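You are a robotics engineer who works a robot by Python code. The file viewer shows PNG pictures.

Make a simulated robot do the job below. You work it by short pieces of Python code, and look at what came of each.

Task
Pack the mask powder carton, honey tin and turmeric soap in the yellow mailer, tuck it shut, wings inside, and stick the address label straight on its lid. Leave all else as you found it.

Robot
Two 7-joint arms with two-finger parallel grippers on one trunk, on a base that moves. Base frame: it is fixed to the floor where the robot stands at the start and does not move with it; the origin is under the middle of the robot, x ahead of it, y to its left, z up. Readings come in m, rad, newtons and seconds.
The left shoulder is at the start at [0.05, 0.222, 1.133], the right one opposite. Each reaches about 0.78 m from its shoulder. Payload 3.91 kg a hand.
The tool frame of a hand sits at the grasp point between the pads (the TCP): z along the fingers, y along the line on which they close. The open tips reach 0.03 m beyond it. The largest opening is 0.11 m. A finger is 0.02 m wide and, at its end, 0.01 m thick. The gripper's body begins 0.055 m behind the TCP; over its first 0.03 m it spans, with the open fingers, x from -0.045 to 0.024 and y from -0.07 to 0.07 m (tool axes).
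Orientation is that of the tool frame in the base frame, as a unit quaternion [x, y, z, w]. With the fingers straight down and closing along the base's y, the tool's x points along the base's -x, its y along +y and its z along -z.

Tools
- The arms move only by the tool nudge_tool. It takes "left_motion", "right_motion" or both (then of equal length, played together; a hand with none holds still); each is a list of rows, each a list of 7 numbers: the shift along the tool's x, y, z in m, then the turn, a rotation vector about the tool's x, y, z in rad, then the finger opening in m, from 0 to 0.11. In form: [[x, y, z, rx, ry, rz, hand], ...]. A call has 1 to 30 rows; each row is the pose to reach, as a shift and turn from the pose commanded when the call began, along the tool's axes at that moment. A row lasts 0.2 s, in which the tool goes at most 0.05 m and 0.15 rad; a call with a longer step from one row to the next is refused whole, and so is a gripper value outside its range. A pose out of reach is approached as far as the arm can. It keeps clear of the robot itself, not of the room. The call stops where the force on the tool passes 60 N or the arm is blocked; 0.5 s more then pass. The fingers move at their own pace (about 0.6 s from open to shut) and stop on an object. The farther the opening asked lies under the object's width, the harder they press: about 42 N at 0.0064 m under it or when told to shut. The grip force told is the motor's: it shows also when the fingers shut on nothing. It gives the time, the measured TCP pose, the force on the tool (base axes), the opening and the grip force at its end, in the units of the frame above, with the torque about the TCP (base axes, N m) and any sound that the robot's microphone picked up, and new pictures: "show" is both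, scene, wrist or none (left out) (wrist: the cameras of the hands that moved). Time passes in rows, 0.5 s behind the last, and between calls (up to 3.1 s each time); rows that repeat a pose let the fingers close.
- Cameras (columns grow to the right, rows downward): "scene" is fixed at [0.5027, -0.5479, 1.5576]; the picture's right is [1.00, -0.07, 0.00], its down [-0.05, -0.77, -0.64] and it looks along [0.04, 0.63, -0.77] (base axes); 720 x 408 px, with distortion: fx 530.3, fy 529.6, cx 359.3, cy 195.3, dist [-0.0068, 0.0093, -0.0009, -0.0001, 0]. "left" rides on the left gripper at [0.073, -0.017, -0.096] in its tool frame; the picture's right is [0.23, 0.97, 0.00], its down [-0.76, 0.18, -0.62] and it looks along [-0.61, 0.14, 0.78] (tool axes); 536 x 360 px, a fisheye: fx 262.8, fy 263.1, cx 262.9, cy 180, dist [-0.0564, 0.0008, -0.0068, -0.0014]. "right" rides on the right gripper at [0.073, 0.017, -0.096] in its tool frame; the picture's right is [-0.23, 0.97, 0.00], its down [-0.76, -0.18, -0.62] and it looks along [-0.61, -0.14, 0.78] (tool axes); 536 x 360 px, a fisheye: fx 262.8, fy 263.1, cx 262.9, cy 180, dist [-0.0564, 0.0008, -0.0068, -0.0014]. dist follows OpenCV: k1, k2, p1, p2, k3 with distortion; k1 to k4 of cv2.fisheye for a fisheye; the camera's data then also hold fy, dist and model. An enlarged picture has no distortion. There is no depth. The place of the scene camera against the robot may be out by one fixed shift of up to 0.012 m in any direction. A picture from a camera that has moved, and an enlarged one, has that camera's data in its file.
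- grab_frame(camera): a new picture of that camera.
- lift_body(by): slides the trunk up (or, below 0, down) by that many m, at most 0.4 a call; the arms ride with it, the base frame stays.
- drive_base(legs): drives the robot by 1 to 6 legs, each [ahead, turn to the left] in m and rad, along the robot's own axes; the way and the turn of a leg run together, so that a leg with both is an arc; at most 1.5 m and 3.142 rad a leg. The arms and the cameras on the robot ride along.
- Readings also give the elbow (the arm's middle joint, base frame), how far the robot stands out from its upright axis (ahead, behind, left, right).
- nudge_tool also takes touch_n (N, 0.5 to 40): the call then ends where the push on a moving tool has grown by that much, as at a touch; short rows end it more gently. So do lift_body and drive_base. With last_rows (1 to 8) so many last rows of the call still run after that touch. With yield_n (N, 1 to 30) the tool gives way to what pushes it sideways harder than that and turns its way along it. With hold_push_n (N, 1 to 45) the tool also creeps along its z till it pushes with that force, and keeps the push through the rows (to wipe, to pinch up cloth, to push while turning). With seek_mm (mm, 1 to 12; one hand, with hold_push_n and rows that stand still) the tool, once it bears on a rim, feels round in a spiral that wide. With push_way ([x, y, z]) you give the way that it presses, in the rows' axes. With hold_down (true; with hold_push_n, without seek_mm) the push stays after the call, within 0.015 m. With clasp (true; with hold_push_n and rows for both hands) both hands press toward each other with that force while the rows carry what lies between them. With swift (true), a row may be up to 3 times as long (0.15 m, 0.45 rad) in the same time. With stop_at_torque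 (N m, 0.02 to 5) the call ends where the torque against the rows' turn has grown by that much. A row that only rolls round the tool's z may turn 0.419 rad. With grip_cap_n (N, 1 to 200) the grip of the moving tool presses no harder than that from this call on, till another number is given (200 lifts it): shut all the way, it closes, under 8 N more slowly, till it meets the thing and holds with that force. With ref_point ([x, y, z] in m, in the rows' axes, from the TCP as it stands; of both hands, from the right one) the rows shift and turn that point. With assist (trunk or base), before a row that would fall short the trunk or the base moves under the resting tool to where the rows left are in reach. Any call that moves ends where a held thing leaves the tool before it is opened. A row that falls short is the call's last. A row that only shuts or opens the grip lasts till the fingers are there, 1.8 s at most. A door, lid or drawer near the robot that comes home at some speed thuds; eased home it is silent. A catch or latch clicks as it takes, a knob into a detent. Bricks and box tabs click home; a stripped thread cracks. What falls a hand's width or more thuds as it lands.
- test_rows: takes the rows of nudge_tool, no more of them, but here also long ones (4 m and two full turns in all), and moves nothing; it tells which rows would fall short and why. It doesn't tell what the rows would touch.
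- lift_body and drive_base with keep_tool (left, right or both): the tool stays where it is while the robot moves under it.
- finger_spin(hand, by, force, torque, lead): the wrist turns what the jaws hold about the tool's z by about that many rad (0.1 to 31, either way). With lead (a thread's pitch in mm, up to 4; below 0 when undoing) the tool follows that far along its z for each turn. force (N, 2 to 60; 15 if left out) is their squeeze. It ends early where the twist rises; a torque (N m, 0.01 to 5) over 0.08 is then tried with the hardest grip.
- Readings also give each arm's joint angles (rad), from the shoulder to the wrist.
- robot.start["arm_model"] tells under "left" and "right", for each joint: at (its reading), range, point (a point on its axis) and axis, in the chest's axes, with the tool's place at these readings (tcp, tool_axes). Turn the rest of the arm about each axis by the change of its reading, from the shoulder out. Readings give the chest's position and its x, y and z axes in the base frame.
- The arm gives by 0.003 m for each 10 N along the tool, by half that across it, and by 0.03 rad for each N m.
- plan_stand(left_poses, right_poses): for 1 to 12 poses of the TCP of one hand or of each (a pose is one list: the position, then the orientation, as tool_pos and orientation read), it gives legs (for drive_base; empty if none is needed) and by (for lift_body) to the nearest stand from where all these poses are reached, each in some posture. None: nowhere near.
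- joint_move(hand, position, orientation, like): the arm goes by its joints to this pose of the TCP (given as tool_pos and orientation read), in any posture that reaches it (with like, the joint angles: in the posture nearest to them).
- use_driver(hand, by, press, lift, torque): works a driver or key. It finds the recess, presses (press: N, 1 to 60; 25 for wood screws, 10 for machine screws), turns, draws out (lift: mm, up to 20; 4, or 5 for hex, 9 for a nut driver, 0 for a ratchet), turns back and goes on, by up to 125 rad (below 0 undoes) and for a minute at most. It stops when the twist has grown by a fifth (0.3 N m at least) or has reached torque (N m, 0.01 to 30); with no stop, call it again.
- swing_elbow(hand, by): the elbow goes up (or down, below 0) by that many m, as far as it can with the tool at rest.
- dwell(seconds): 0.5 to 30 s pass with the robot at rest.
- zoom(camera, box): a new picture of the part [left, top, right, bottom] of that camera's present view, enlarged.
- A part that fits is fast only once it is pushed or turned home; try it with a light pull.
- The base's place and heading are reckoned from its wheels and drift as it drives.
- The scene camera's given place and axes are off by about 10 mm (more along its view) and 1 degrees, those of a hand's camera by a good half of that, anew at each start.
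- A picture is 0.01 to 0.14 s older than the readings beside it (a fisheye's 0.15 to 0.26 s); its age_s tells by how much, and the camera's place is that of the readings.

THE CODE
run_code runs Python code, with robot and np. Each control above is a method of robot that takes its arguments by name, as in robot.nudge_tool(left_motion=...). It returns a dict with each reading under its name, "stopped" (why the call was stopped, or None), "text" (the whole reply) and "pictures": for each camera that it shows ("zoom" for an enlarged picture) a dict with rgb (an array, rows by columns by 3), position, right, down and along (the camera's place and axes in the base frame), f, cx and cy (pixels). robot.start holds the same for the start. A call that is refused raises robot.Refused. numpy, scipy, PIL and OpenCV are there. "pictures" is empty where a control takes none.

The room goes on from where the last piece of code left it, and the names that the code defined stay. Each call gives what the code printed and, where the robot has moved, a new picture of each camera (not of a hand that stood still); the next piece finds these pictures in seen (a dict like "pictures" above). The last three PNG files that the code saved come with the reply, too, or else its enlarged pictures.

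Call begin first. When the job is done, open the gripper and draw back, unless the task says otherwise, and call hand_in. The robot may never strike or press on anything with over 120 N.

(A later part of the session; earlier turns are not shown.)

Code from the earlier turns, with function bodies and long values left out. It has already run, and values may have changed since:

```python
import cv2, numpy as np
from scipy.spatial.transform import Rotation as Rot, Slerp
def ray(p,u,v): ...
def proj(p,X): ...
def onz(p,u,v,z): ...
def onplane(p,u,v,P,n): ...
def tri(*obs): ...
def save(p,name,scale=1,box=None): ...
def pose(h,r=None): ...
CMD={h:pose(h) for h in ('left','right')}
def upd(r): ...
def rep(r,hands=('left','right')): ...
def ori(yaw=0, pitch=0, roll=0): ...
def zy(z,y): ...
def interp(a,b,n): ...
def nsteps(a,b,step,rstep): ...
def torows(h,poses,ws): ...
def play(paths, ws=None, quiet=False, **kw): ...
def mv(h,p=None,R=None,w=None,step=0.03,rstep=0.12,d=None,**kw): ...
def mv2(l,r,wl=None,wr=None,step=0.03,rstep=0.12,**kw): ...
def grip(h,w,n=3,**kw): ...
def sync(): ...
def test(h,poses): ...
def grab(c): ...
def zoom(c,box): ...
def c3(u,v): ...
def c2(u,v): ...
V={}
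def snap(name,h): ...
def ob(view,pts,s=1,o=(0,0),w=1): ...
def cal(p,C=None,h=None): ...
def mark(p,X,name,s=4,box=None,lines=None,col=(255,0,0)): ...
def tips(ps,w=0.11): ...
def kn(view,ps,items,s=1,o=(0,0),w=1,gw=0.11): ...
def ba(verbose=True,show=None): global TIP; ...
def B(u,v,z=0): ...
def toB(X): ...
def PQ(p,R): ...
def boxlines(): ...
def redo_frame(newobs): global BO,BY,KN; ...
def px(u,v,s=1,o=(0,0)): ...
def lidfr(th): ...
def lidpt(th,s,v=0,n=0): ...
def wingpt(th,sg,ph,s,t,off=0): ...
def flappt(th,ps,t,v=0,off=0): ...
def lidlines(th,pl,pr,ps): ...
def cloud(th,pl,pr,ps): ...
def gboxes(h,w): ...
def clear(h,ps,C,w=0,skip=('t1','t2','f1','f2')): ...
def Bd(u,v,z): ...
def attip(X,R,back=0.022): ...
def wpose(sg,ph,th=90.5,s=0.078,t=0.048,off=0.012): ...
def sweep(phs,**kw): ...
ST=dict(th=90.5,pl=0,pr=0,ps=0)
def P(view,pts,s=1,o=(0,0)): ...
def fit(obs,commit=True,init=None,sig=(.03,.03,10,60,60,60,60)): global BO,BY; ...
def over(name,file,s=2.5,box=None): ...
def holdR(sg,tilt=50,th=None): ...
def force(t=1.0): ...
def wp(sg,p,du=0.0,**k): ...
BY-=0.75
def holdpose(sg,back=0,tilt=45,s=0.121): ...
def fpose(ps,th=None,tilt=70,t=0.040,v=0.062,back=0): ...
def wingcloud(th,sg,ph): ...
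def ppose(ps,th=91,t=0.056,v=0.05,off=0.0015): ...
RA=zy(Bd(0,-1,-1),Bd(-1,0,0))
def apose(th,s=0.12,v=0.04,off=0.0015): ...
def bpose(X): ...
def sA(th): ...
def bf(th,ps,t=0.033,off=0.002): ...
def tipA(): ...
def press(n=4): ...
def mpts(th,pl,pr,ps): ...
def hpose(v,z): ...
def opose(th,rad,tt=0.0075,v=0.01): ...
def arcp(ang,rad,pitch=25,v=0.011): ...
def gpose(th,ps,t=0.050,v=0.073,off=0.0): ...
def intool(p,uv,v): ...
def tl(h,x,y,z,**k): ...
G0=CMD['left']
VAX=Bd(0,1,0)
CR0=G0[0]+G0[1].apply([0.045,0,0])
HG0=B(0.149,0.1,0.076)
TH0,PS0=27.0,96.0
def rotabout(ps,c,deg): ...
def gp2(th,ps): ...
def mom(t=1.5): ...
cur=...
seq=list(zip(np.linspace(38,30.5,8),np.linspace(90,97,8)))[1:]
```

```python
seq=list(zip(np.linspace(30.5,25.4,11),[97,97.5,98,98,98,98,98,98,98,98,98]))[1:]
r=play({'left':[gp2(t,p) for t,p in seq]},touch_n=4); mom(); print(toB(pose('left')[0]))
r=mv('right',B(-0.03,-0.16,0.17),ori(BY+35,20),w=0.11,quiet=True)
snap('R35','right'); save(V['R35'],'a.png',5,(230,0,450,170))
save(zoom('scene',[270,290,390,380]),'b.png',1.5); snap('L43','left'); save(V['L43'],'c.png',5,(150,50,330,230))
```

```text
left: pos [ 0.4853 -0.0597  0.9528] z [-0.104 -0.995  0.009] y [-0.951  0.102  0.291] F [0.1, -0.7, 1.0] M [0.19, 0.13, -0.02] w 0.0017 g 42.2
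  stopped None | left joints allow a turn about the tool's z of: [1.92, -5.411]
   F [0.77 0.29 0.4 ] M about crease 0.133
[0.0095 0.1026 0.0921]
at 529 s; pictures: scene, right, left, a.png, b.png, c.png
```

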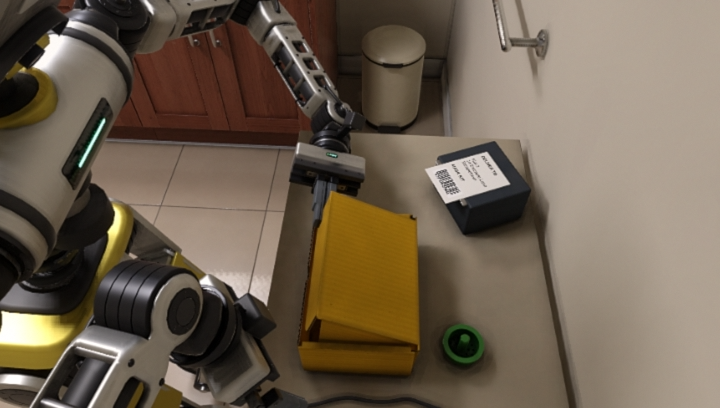

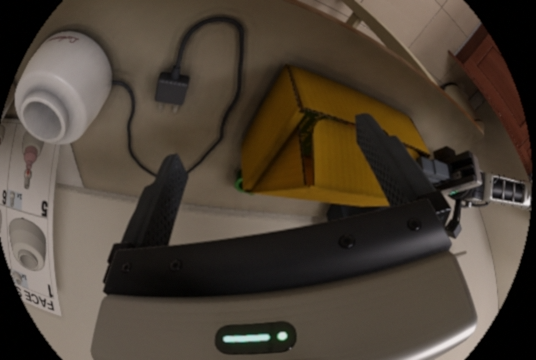

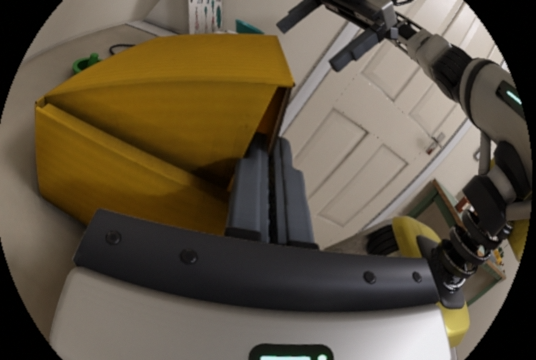

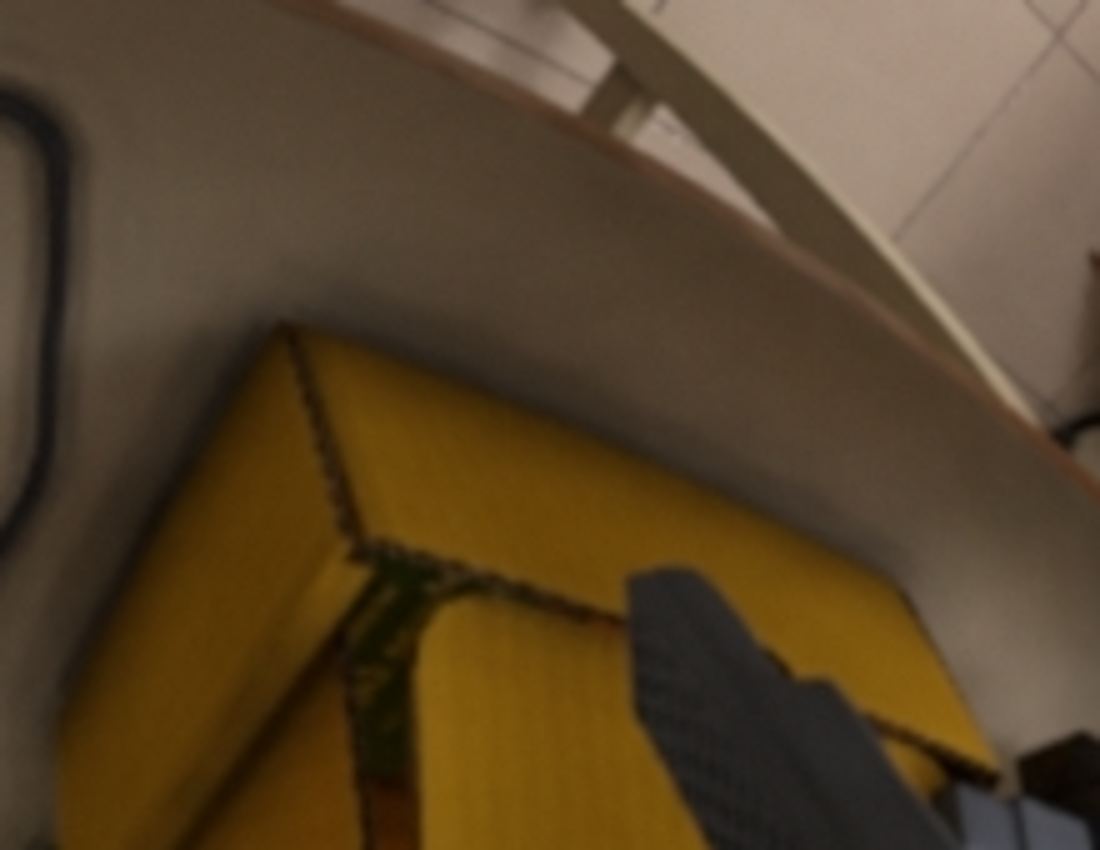

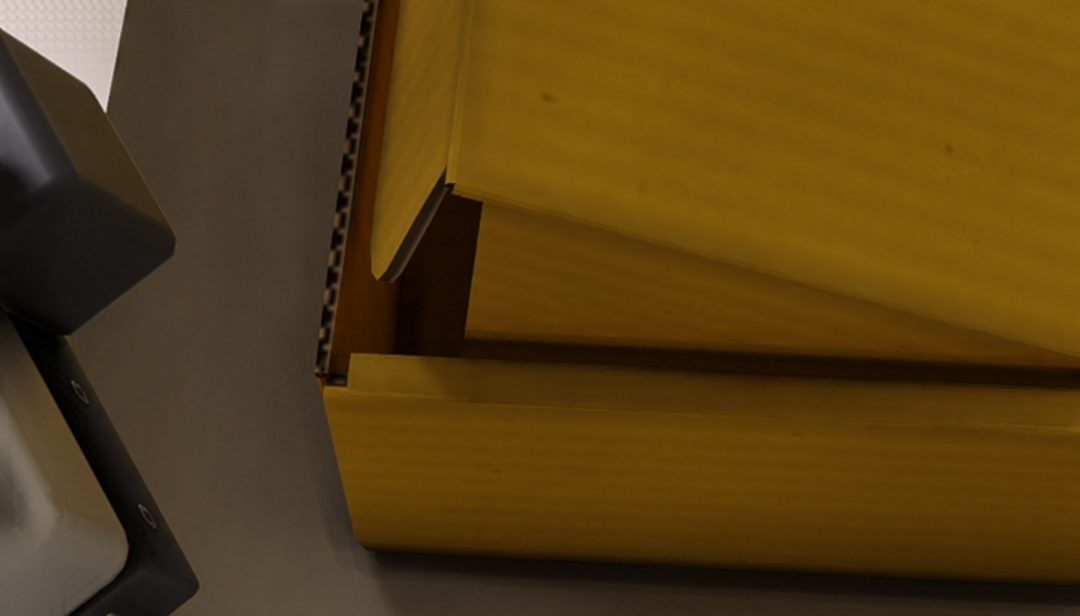

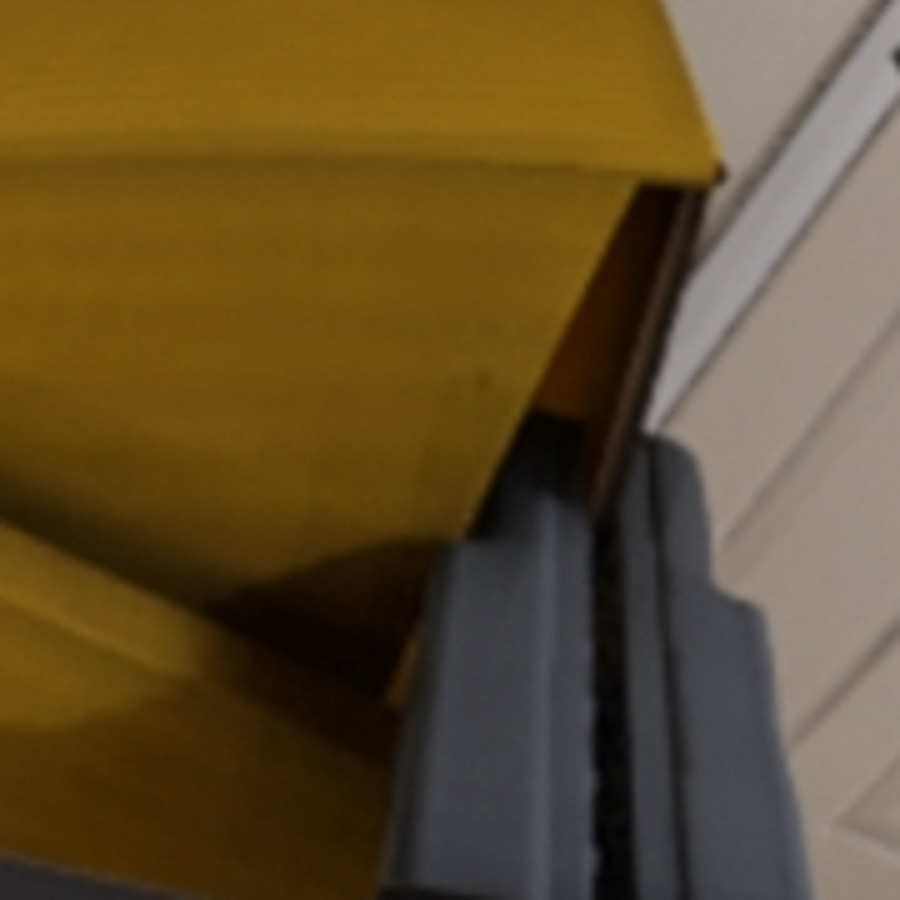

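```python
HU,HZ=0.149,0.077
RA2=zy(Bd(0,1,-1),Bd(1,0,0))
def apose2(th,s=0.118,v=-0.02,off=0.0015): return B(*lidpt(th,s,v,-off))-RA2.apply([-0.008,-0.009,0.028]),RA2
t=test('right',[(B(0.0,-0.14,0.21),CMD['right'][1]),apose2(42),apose2(25),apose2(0)])
if 'every row' in t['text']:
    r=mv('right',B(0.0,-0.14,0.22),w=0.0,quiet=True,grip_cap_n=200)
    r=mv('right',*apose2(42),quiet=True)
    r=mv('right',*apose2(30),step=0.008,quiet=True)
    r=play({'right':[apose2(t) for t in np.arange(29.5,21,-0.5)]},touch_n=1.5)
    X=toB(pose('right')[0]+RA2.apply([-0.008,-0.009,0.028])); print(X,np.degrees(np.arctan2(X[2]-HZ,HU-X[0])))
    force()
    save(zoom('scene',[260,140,450,390]),'b.png',2,(140,0,560,411))
```

```text
every row is in reach
  right: pos [ 0.5142 -0.1993  1.0178] z [ 0.08   0.703 -0.707] y [ 0.994 -0.109  0.004] F [0.6, 0.0, 0.9] M [0.04, -0.02, 0.0] w 0.0 g 31.9
  stopped stopped in row 10 (right hand): the force on the tool changed by as much as was asked; the commanded pose now lies on the row's line, as far along as the tool got | right joints allow a turn about the tool's z of: [4.538, -2.443] / stopped in row 10 (right hand): the force on the tool changed by as much as was asked; the commanded pose now lies on the row's line, as far along as the tool got
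[ 0.0446 -0.0188  0.1316] 27.625517764876683
    left F [ 0.46  0.35 -1.1 ] M [-0.009  0.08   0.03 ]
    right F [ 0.45 -0.45  0.6 ] M [ 0.041 -0.006  0.02 ]
at 539 s; pictures: scene, right, b.png
```

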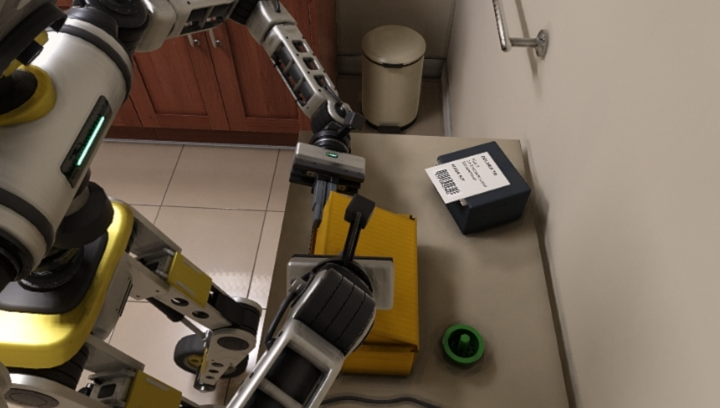

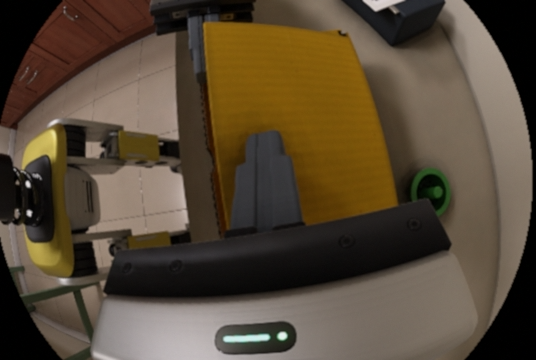

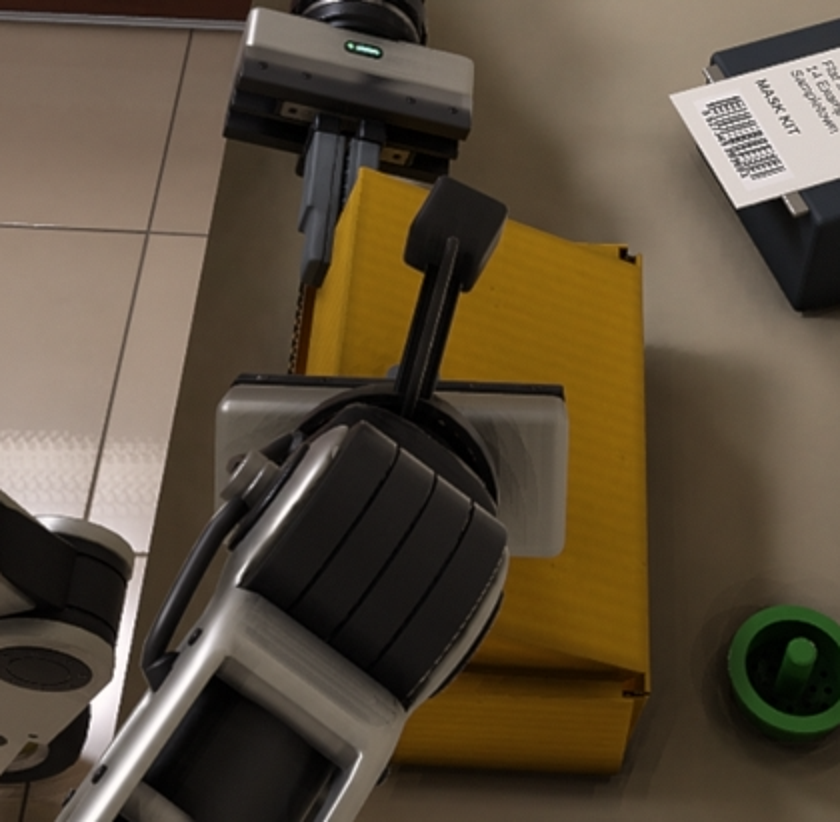

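```python
r=play({'left':[gp2(25.4,p) for p in (97,96,95,95)]},quiet=True)
a=CMD['left']; b=(a[0]+a[1].apply([0,0.0015,0]),a[1])
r=play({'left':[b]*4},{'left':0.0085}); force()
snap('L44','left'); save(V['L44'],'a.png',5,(150,50,330,230))
r=tl('left',0,0,-0.04,step=0.003)
snap('L45','left'); save(V['L45'],'c.png',5,(150,50,330,230)); save(zoom('scene',[260,140,450,390]),'b.png',2,(140,0,560,411))
```

```text
left: pos [ 0.4815 -0.0613  0.9548] z [-0.106 -0.994  0.008] y [-0.937  0.103  0.335] F [-0.7, -0.3, 3.1] M [-0.02, -0.04, -0.01] w 0.0091 g 0.1
  stopped None | left joints allow a turn about the tool's z of: [2.094, -5.411]
    left F [-0.85 -0.5   2.9 ] M [-0.01  -0.001  0.03 ]
    right F [-0.2  -0.02 -0.2 ] M [-0.021  0.008  0.   ]
  left: pos [ 0.4861 -0.0197  0.9549] z [-0.105 -0.994  0.009] y [-0.936  0.102  0.336] F [0.2, -0.2, 0.1] M [0.0, -0.03, 0.0] w 0.0096 g 0.1
  stopped None | left joints allow a turn about the tool's z of: [2.094, -5.236]
at 545 s; pictures: scene, left, a.png, c.png, b.png
```

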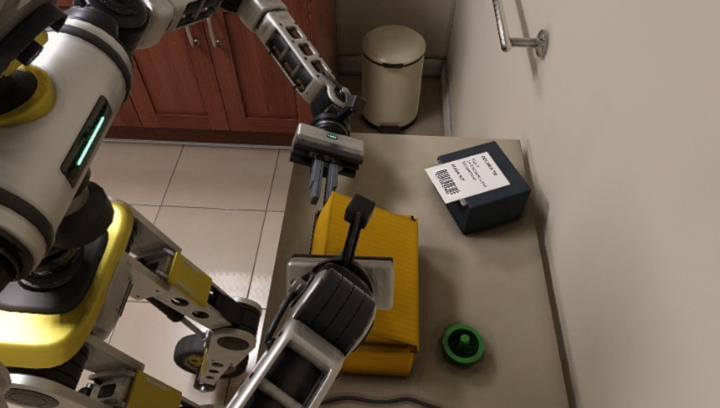

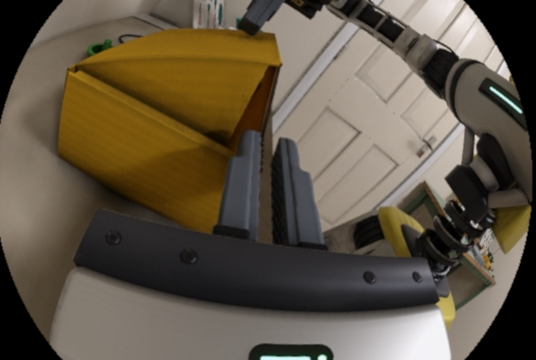

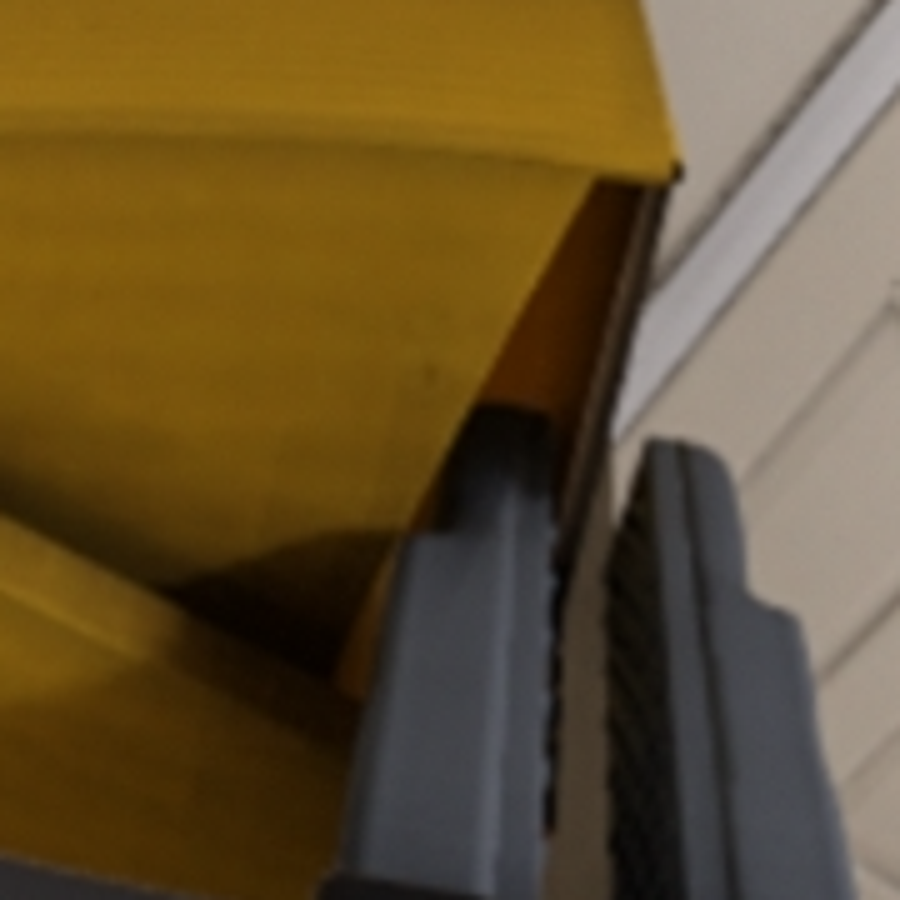

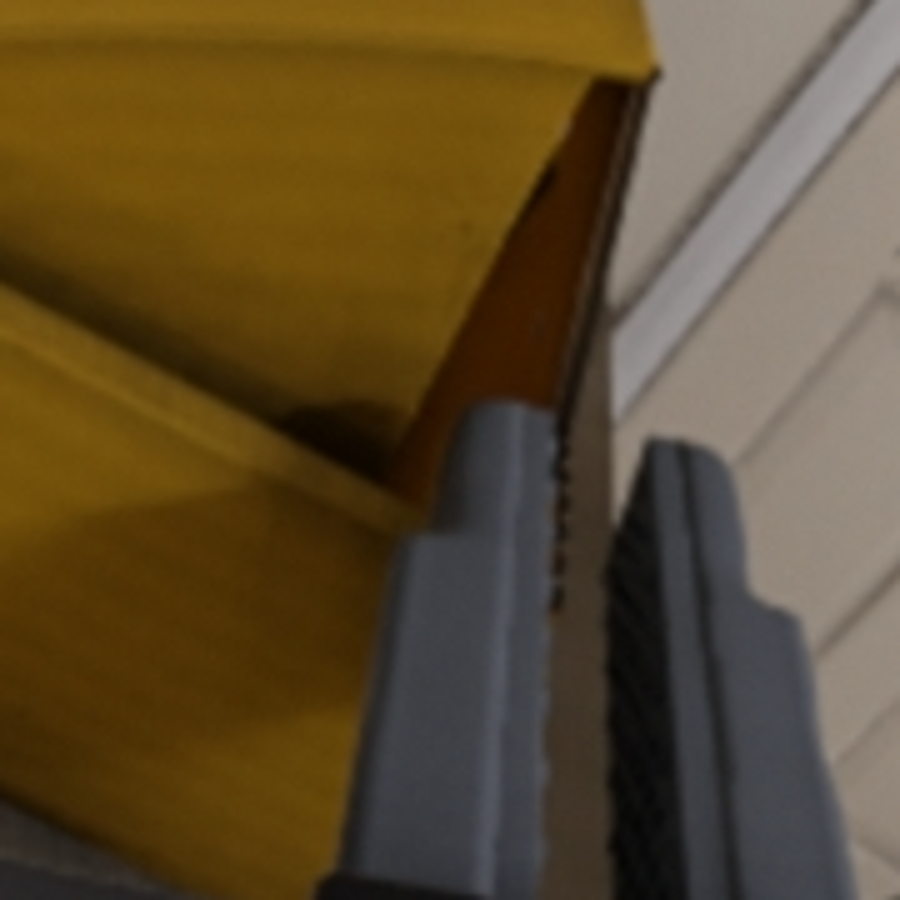

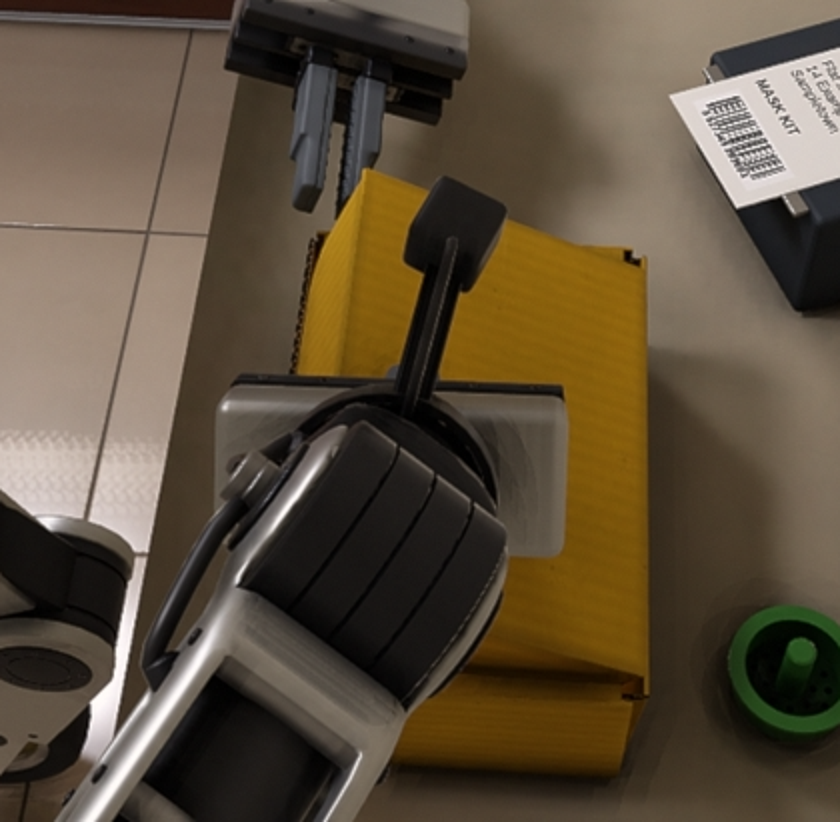

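```python
r=tl('left',0.03,0,-0.03,quiet=True)
r=play({'right':[apose2(t) for t in np.arange(24.5,3,-1)]},touch_n=8)
r=play({'right':[apose2(t) for t in np.arange(3,-6,-0.4)]},touch_n=6)
def tipB(): return toB(pose('right')[0]+RA2.apply([-0.008,-0.009,0.028]))
print(tipB()); force()
snap('L46','left'); save(V['L46'],'a.png',4,(30,50,310,250))
r=mv('right',d=[0,0,0.025],step=0.002,quiet=True); robot.dwell(seconds=3)
snap('L47','left'); save(V['L47'],'c.png',4,(30,50,310,250))
```

```text
right: pos [ 0.502  -0.1995  0.9718] z [ 0.074  0.706 -0.705] y [ 0.994 -0.108 -0.004] F [-0.8, -0.7, 1.5] M [0.03, -0.01, 0.06] w 0.0 g 32.6
  stopped None | right joints allow a turn about the tool's z of: [4.538, -2.443]
  right: pos [ 0.4996 -0.1998  0.9625] z [ 0.074  0.704 -0.707] y [ 0.994 -0.107 -0.003] F [-0.3, -0.8, 0.7] M [0.01, 0.01, 0.05] w 0.0 g 33.1
  stopped stopped in row 16 (right hand): the force on the tool changed by as much as was asked; the commanded pose now lies on the row's line, as far along as the tool got | right joints allow a turn about the tool's z of: [4.538, -2.269] / stopped in row 16 (right hand): the force on the tool changed by as much as was asked; the commanded pose now lies on the row's line, as far along as the tool got
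[ 0.0301 -0.0209  0.0763]
    left F [0.   0.91 0.8 ] M [ 0.034 -0.036 -0.01 ]
    right F [0.4  0.04 0.4 ] M [0.01  0.001 0.01 ]
at 561 s; pictures: scene, right, left, a.png, c.png
```

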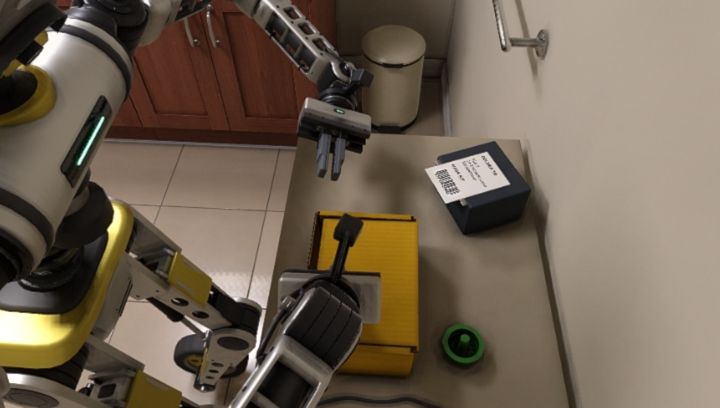

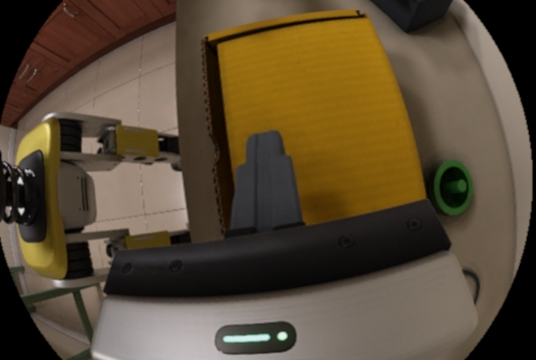

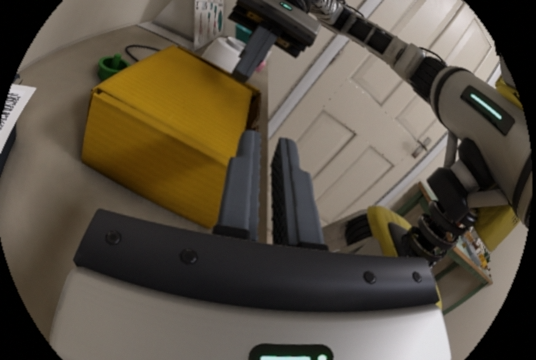

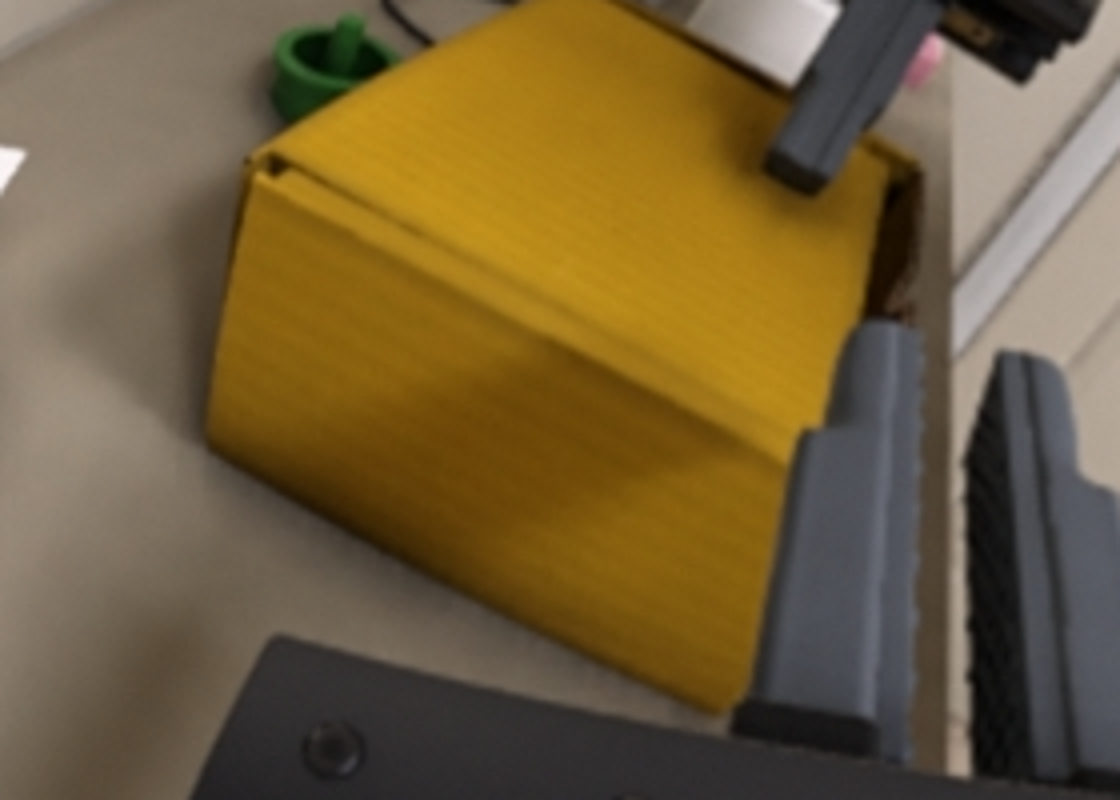

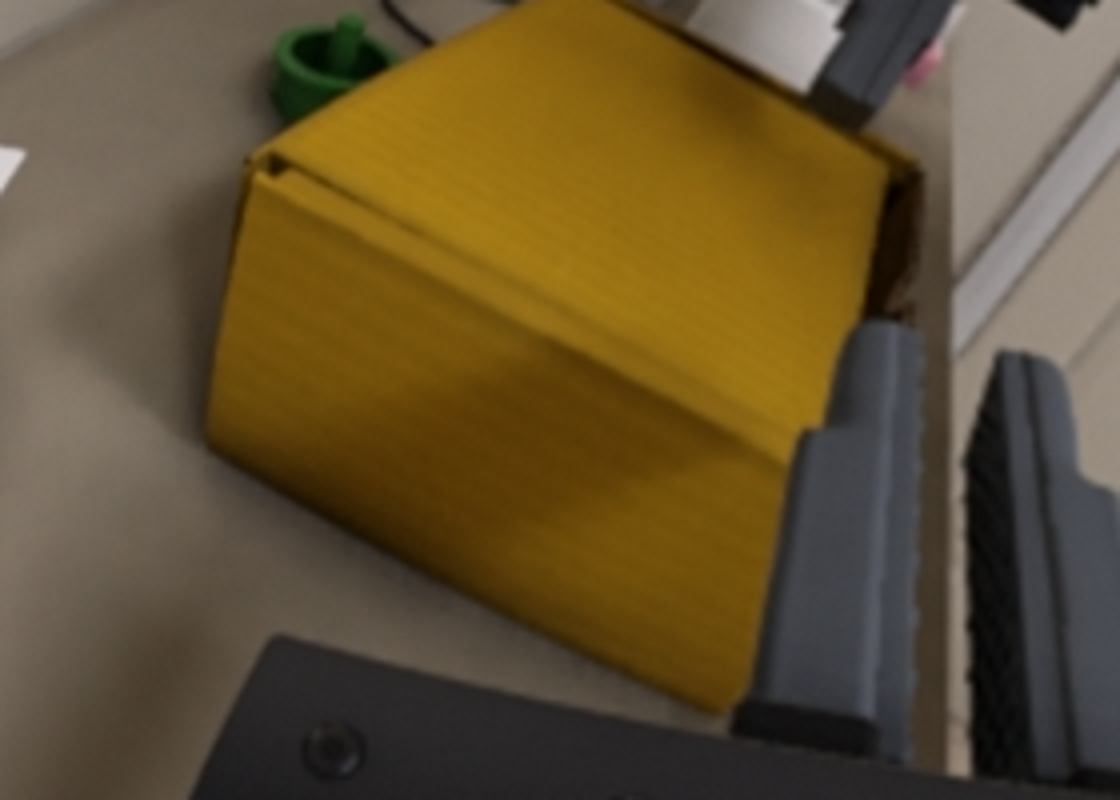

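```python
r=mv('right',B(0.02,-0.08,0.17),quiet=True)
RB=ori(BY,27)
t=test('right',[(B(-0.01,-0.08,0.17),RB),bpose((-0.025,-0.02,0.10)),bpose((-0.02,-0.01,0.068))])
r=mv('right',B(-0.01,-0.08,0.17),RB,w=0.07,quiet=True)
r=mv('right',*bpose((-0.025,-0.02,0.10)),quiet=True)
r=mv('left',B(0.07,0.17,0.20),RA,w=0.0,quiet=True,grip_cap_n=200)
s=zoom('scene',[280,190,450,390]); s['hand']='scene'; V['s27']=s; save(s,'b.png',2,(160,0,560,411))
snap('R36','right'); save(V['R36'],'a.png',3,(120,20,480,240)); snap('L48','left'); save(V['L48'],'c.png',3,(0,0,400,260))
```

```text
every row is in reach
at 569 s; pictures: scene, right, left, b.png, a.png, c.png
```

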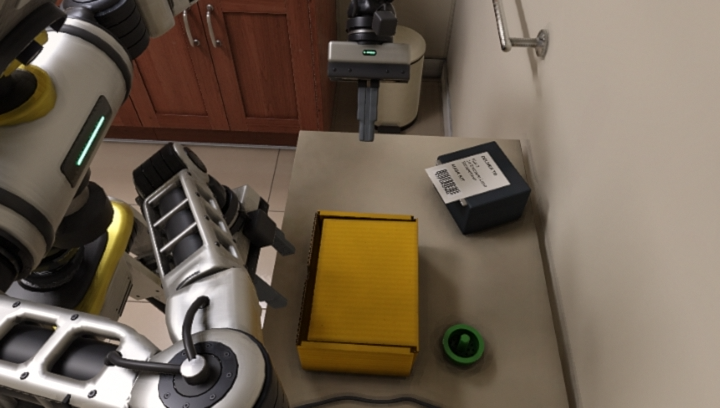

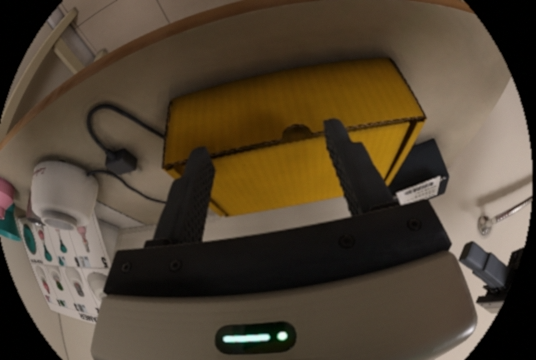

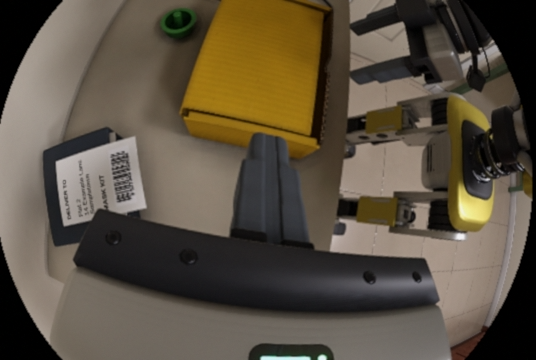

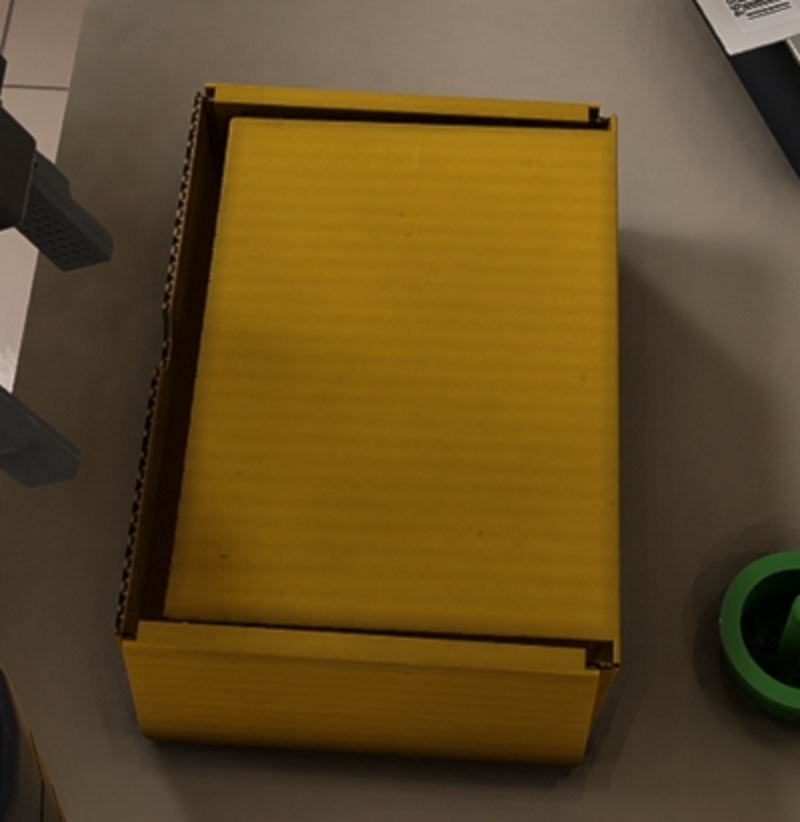

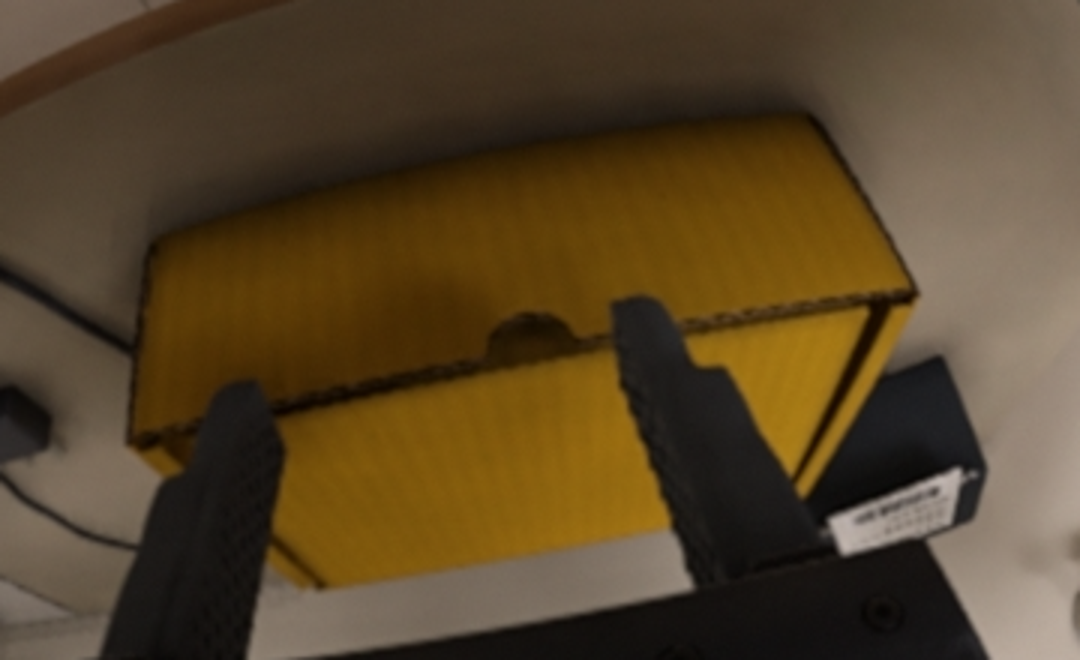

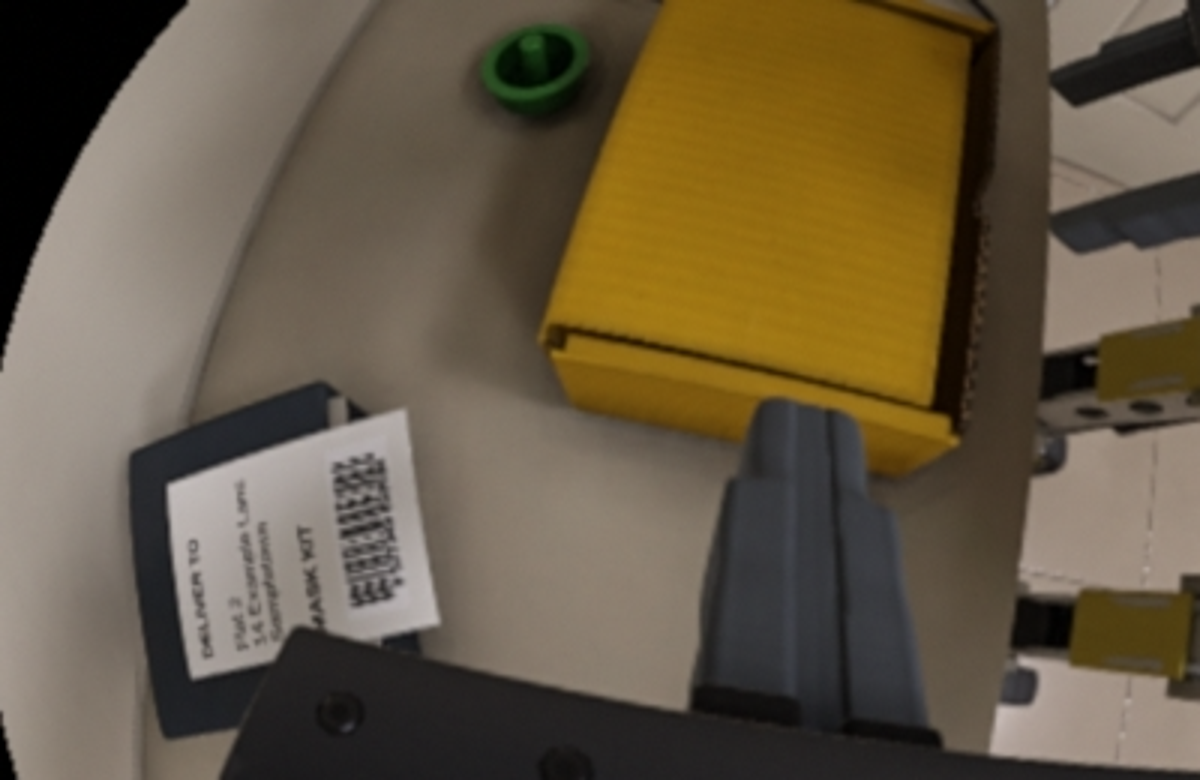

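```python
ST.update(th=-1,ps=85)
fit(P('s27',dict(bFL=(206,84),bFR=(121,642),bBL=(599,107),bBR=(599,670)),2,(160,0))+P('R36',dict(bFL=(917,297),bFR=(132,448)),3,(120,20)))
RB=ori(BY,27); RA=zy(Bd(0,-1,-1),Bd(-1,0,0))
def backp(u,z=0.064): return B(u,-0.005,z)-RA.apply([0,0.010,0.028]),RA
t=test('left',[backp(0.175,0.12),backp(0.175),backp(0.14)]); t2=test('right',[bpose((-0.02,-0.005,0.068)),bpose((-0.004,-0.005,0.068))])
if 'every row' in t['text'] and 'every row' in t2['text']:
    r=mv('right',*bpose((-0.02,-0.005,0.068)),quiet=True)
    r=mv('right',*bpose((-0.003,-0.005,0.068)),step=0.004,quiet=True)
    r=mv('left',*backp(0.172,0.13),quiet=True)
    r=mv('left',*backp(0.172),step=0.012,touch_n=3,quiet=True)
    if not r['bad']:
        r=mv('left',*backp(0.135),step=0.00125,touch_n=6); force()
        print(toB(pose('left')[0]+RA.apply([0,0.010,0.028])))
        s=zoom('scene',[280,190,450,390]); s['hand']='scene'; V['s28']=s; save(s,'b.png',2,(160,0,560,411))
```

```text
du,dv,dyaw [-0.0018  0.0001 -1.0069] th,pl,pr,ps [-1.  91.5 89.5 85. ] res [-0.4 -0.3  0.4 -1.1  0.1 -0.8 -0.2 -0.2 -0.6  0.8 -1.5  0. ]
every row is in reach
every row is in reach
  OFF left [0.002  0.002  0.0088] 0.011304731171611893
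  left: pos [ 0.6472 -0.1669  1.0193] z [-0.087 -0.708 -0.7  ] y [-0.993  0.121  0.001] F [0.4, -0.8, 0.7] M [0.01, -0.05, 0.03] w 0.0 g 29.0
  stopped None | left joints allow a turn about the tool's z of: [2.094, -4.538]
  left: pos [ 0.621  -0.1671  0.9446] z [-0.083 -0.703 -0.707] y [-0.992  0.125 -0.008] F [0.0, 0.4, 0.1] M [-0.01, 0.0, -0.04] w 0.0 g 29.1
  stopped stopped in row 23 (left hand): the force on the tool changed by as much as was asked; the commanded pose now lies on the row's line, as far along as the tool got | left joints allow a turn about the tool's z of: [2.094, -4.712] / stopped in row 23 (left hand): the force on the tool changed by as much as was asked; the commanded pose now lies on the row's line, as far along as the tool got
    left F [0.1  0.82 1.  ] M [-0.021  0.007  0.   ]
    right F [-1.66  0.39  0.2 ] M [-0.011  0.009  0.01 ]
[ 0.1474 -0.0055  0.0643]
at 583 s; pictures: scene, right, left, b.png
```

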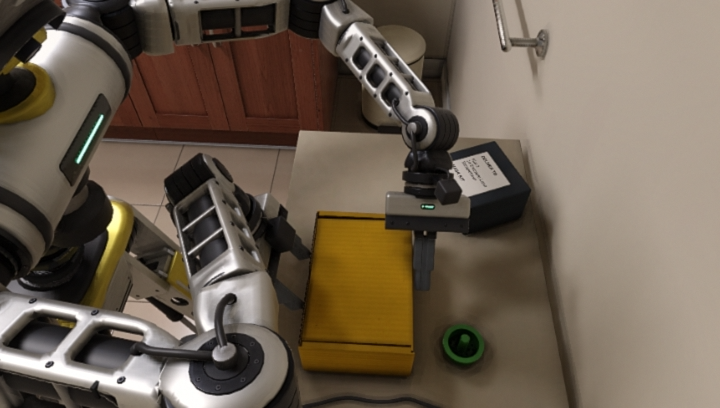

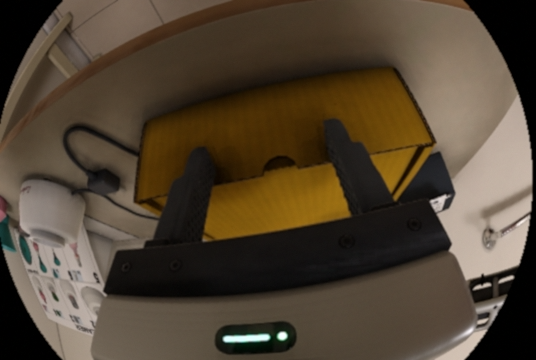

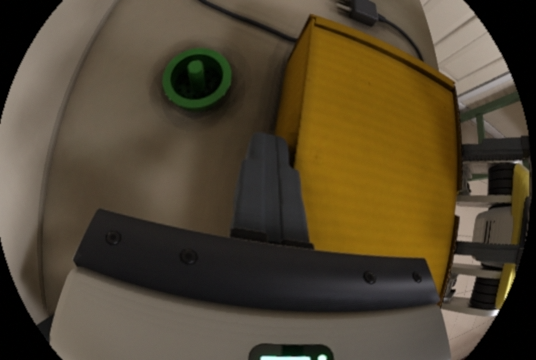

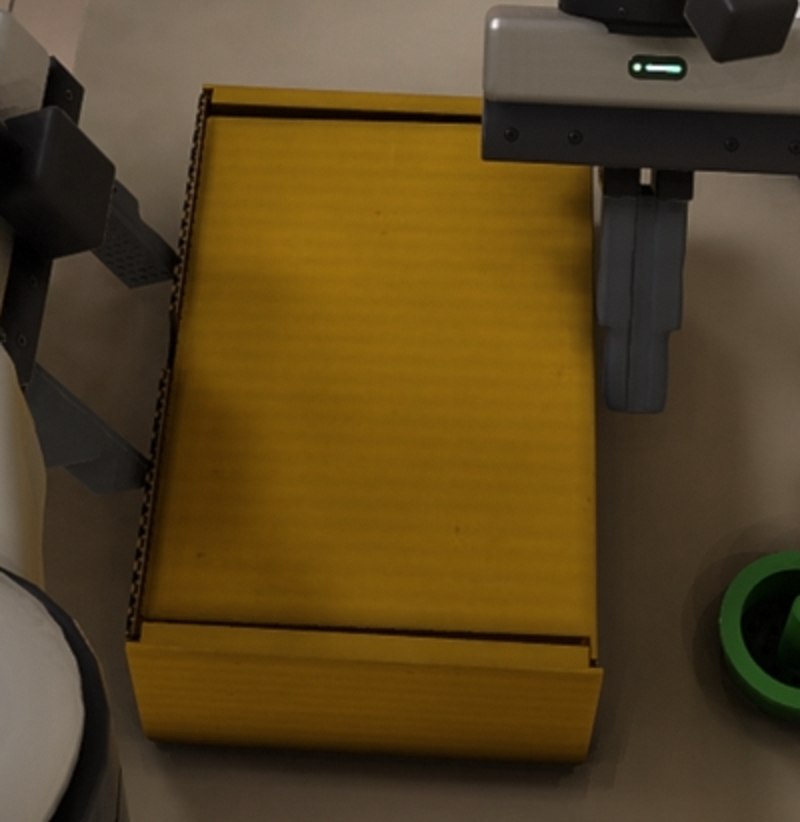

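```python
r=mv2((CMD['left'][0]+Bd(0.012,0,0),RA),(CMD['right'][0]+Bd(-0.012,0,0),RB),step=0.004,quiet=True)
r=mv2((CMD['left'][0]+Bd(0,0.03,0.09),RA),(CMD['right'][0]+Bd(0,-0.01,0.03),RB),step=0.02,quiet=True)
r=mv('left',B(0.10,0.19,0.21),w=0.06,quiet=True)
s=zoom('scene',[280,190,450,390]); save(s,'a.png',2,(160,0,560,411))
robot.dwell(seconds=30)
s=zoom('scene',[280,190,450,390]); s['hand']='scene'; V['s29']=s; save(s,'b.png',2,(160,0,560,411))
snap('L49','left'); save(V['L49'],'c.png',3,(0,0,400,260))
```

```text
at 617 s; pictures: scene, right, left, a.png, b.png, c.png
```

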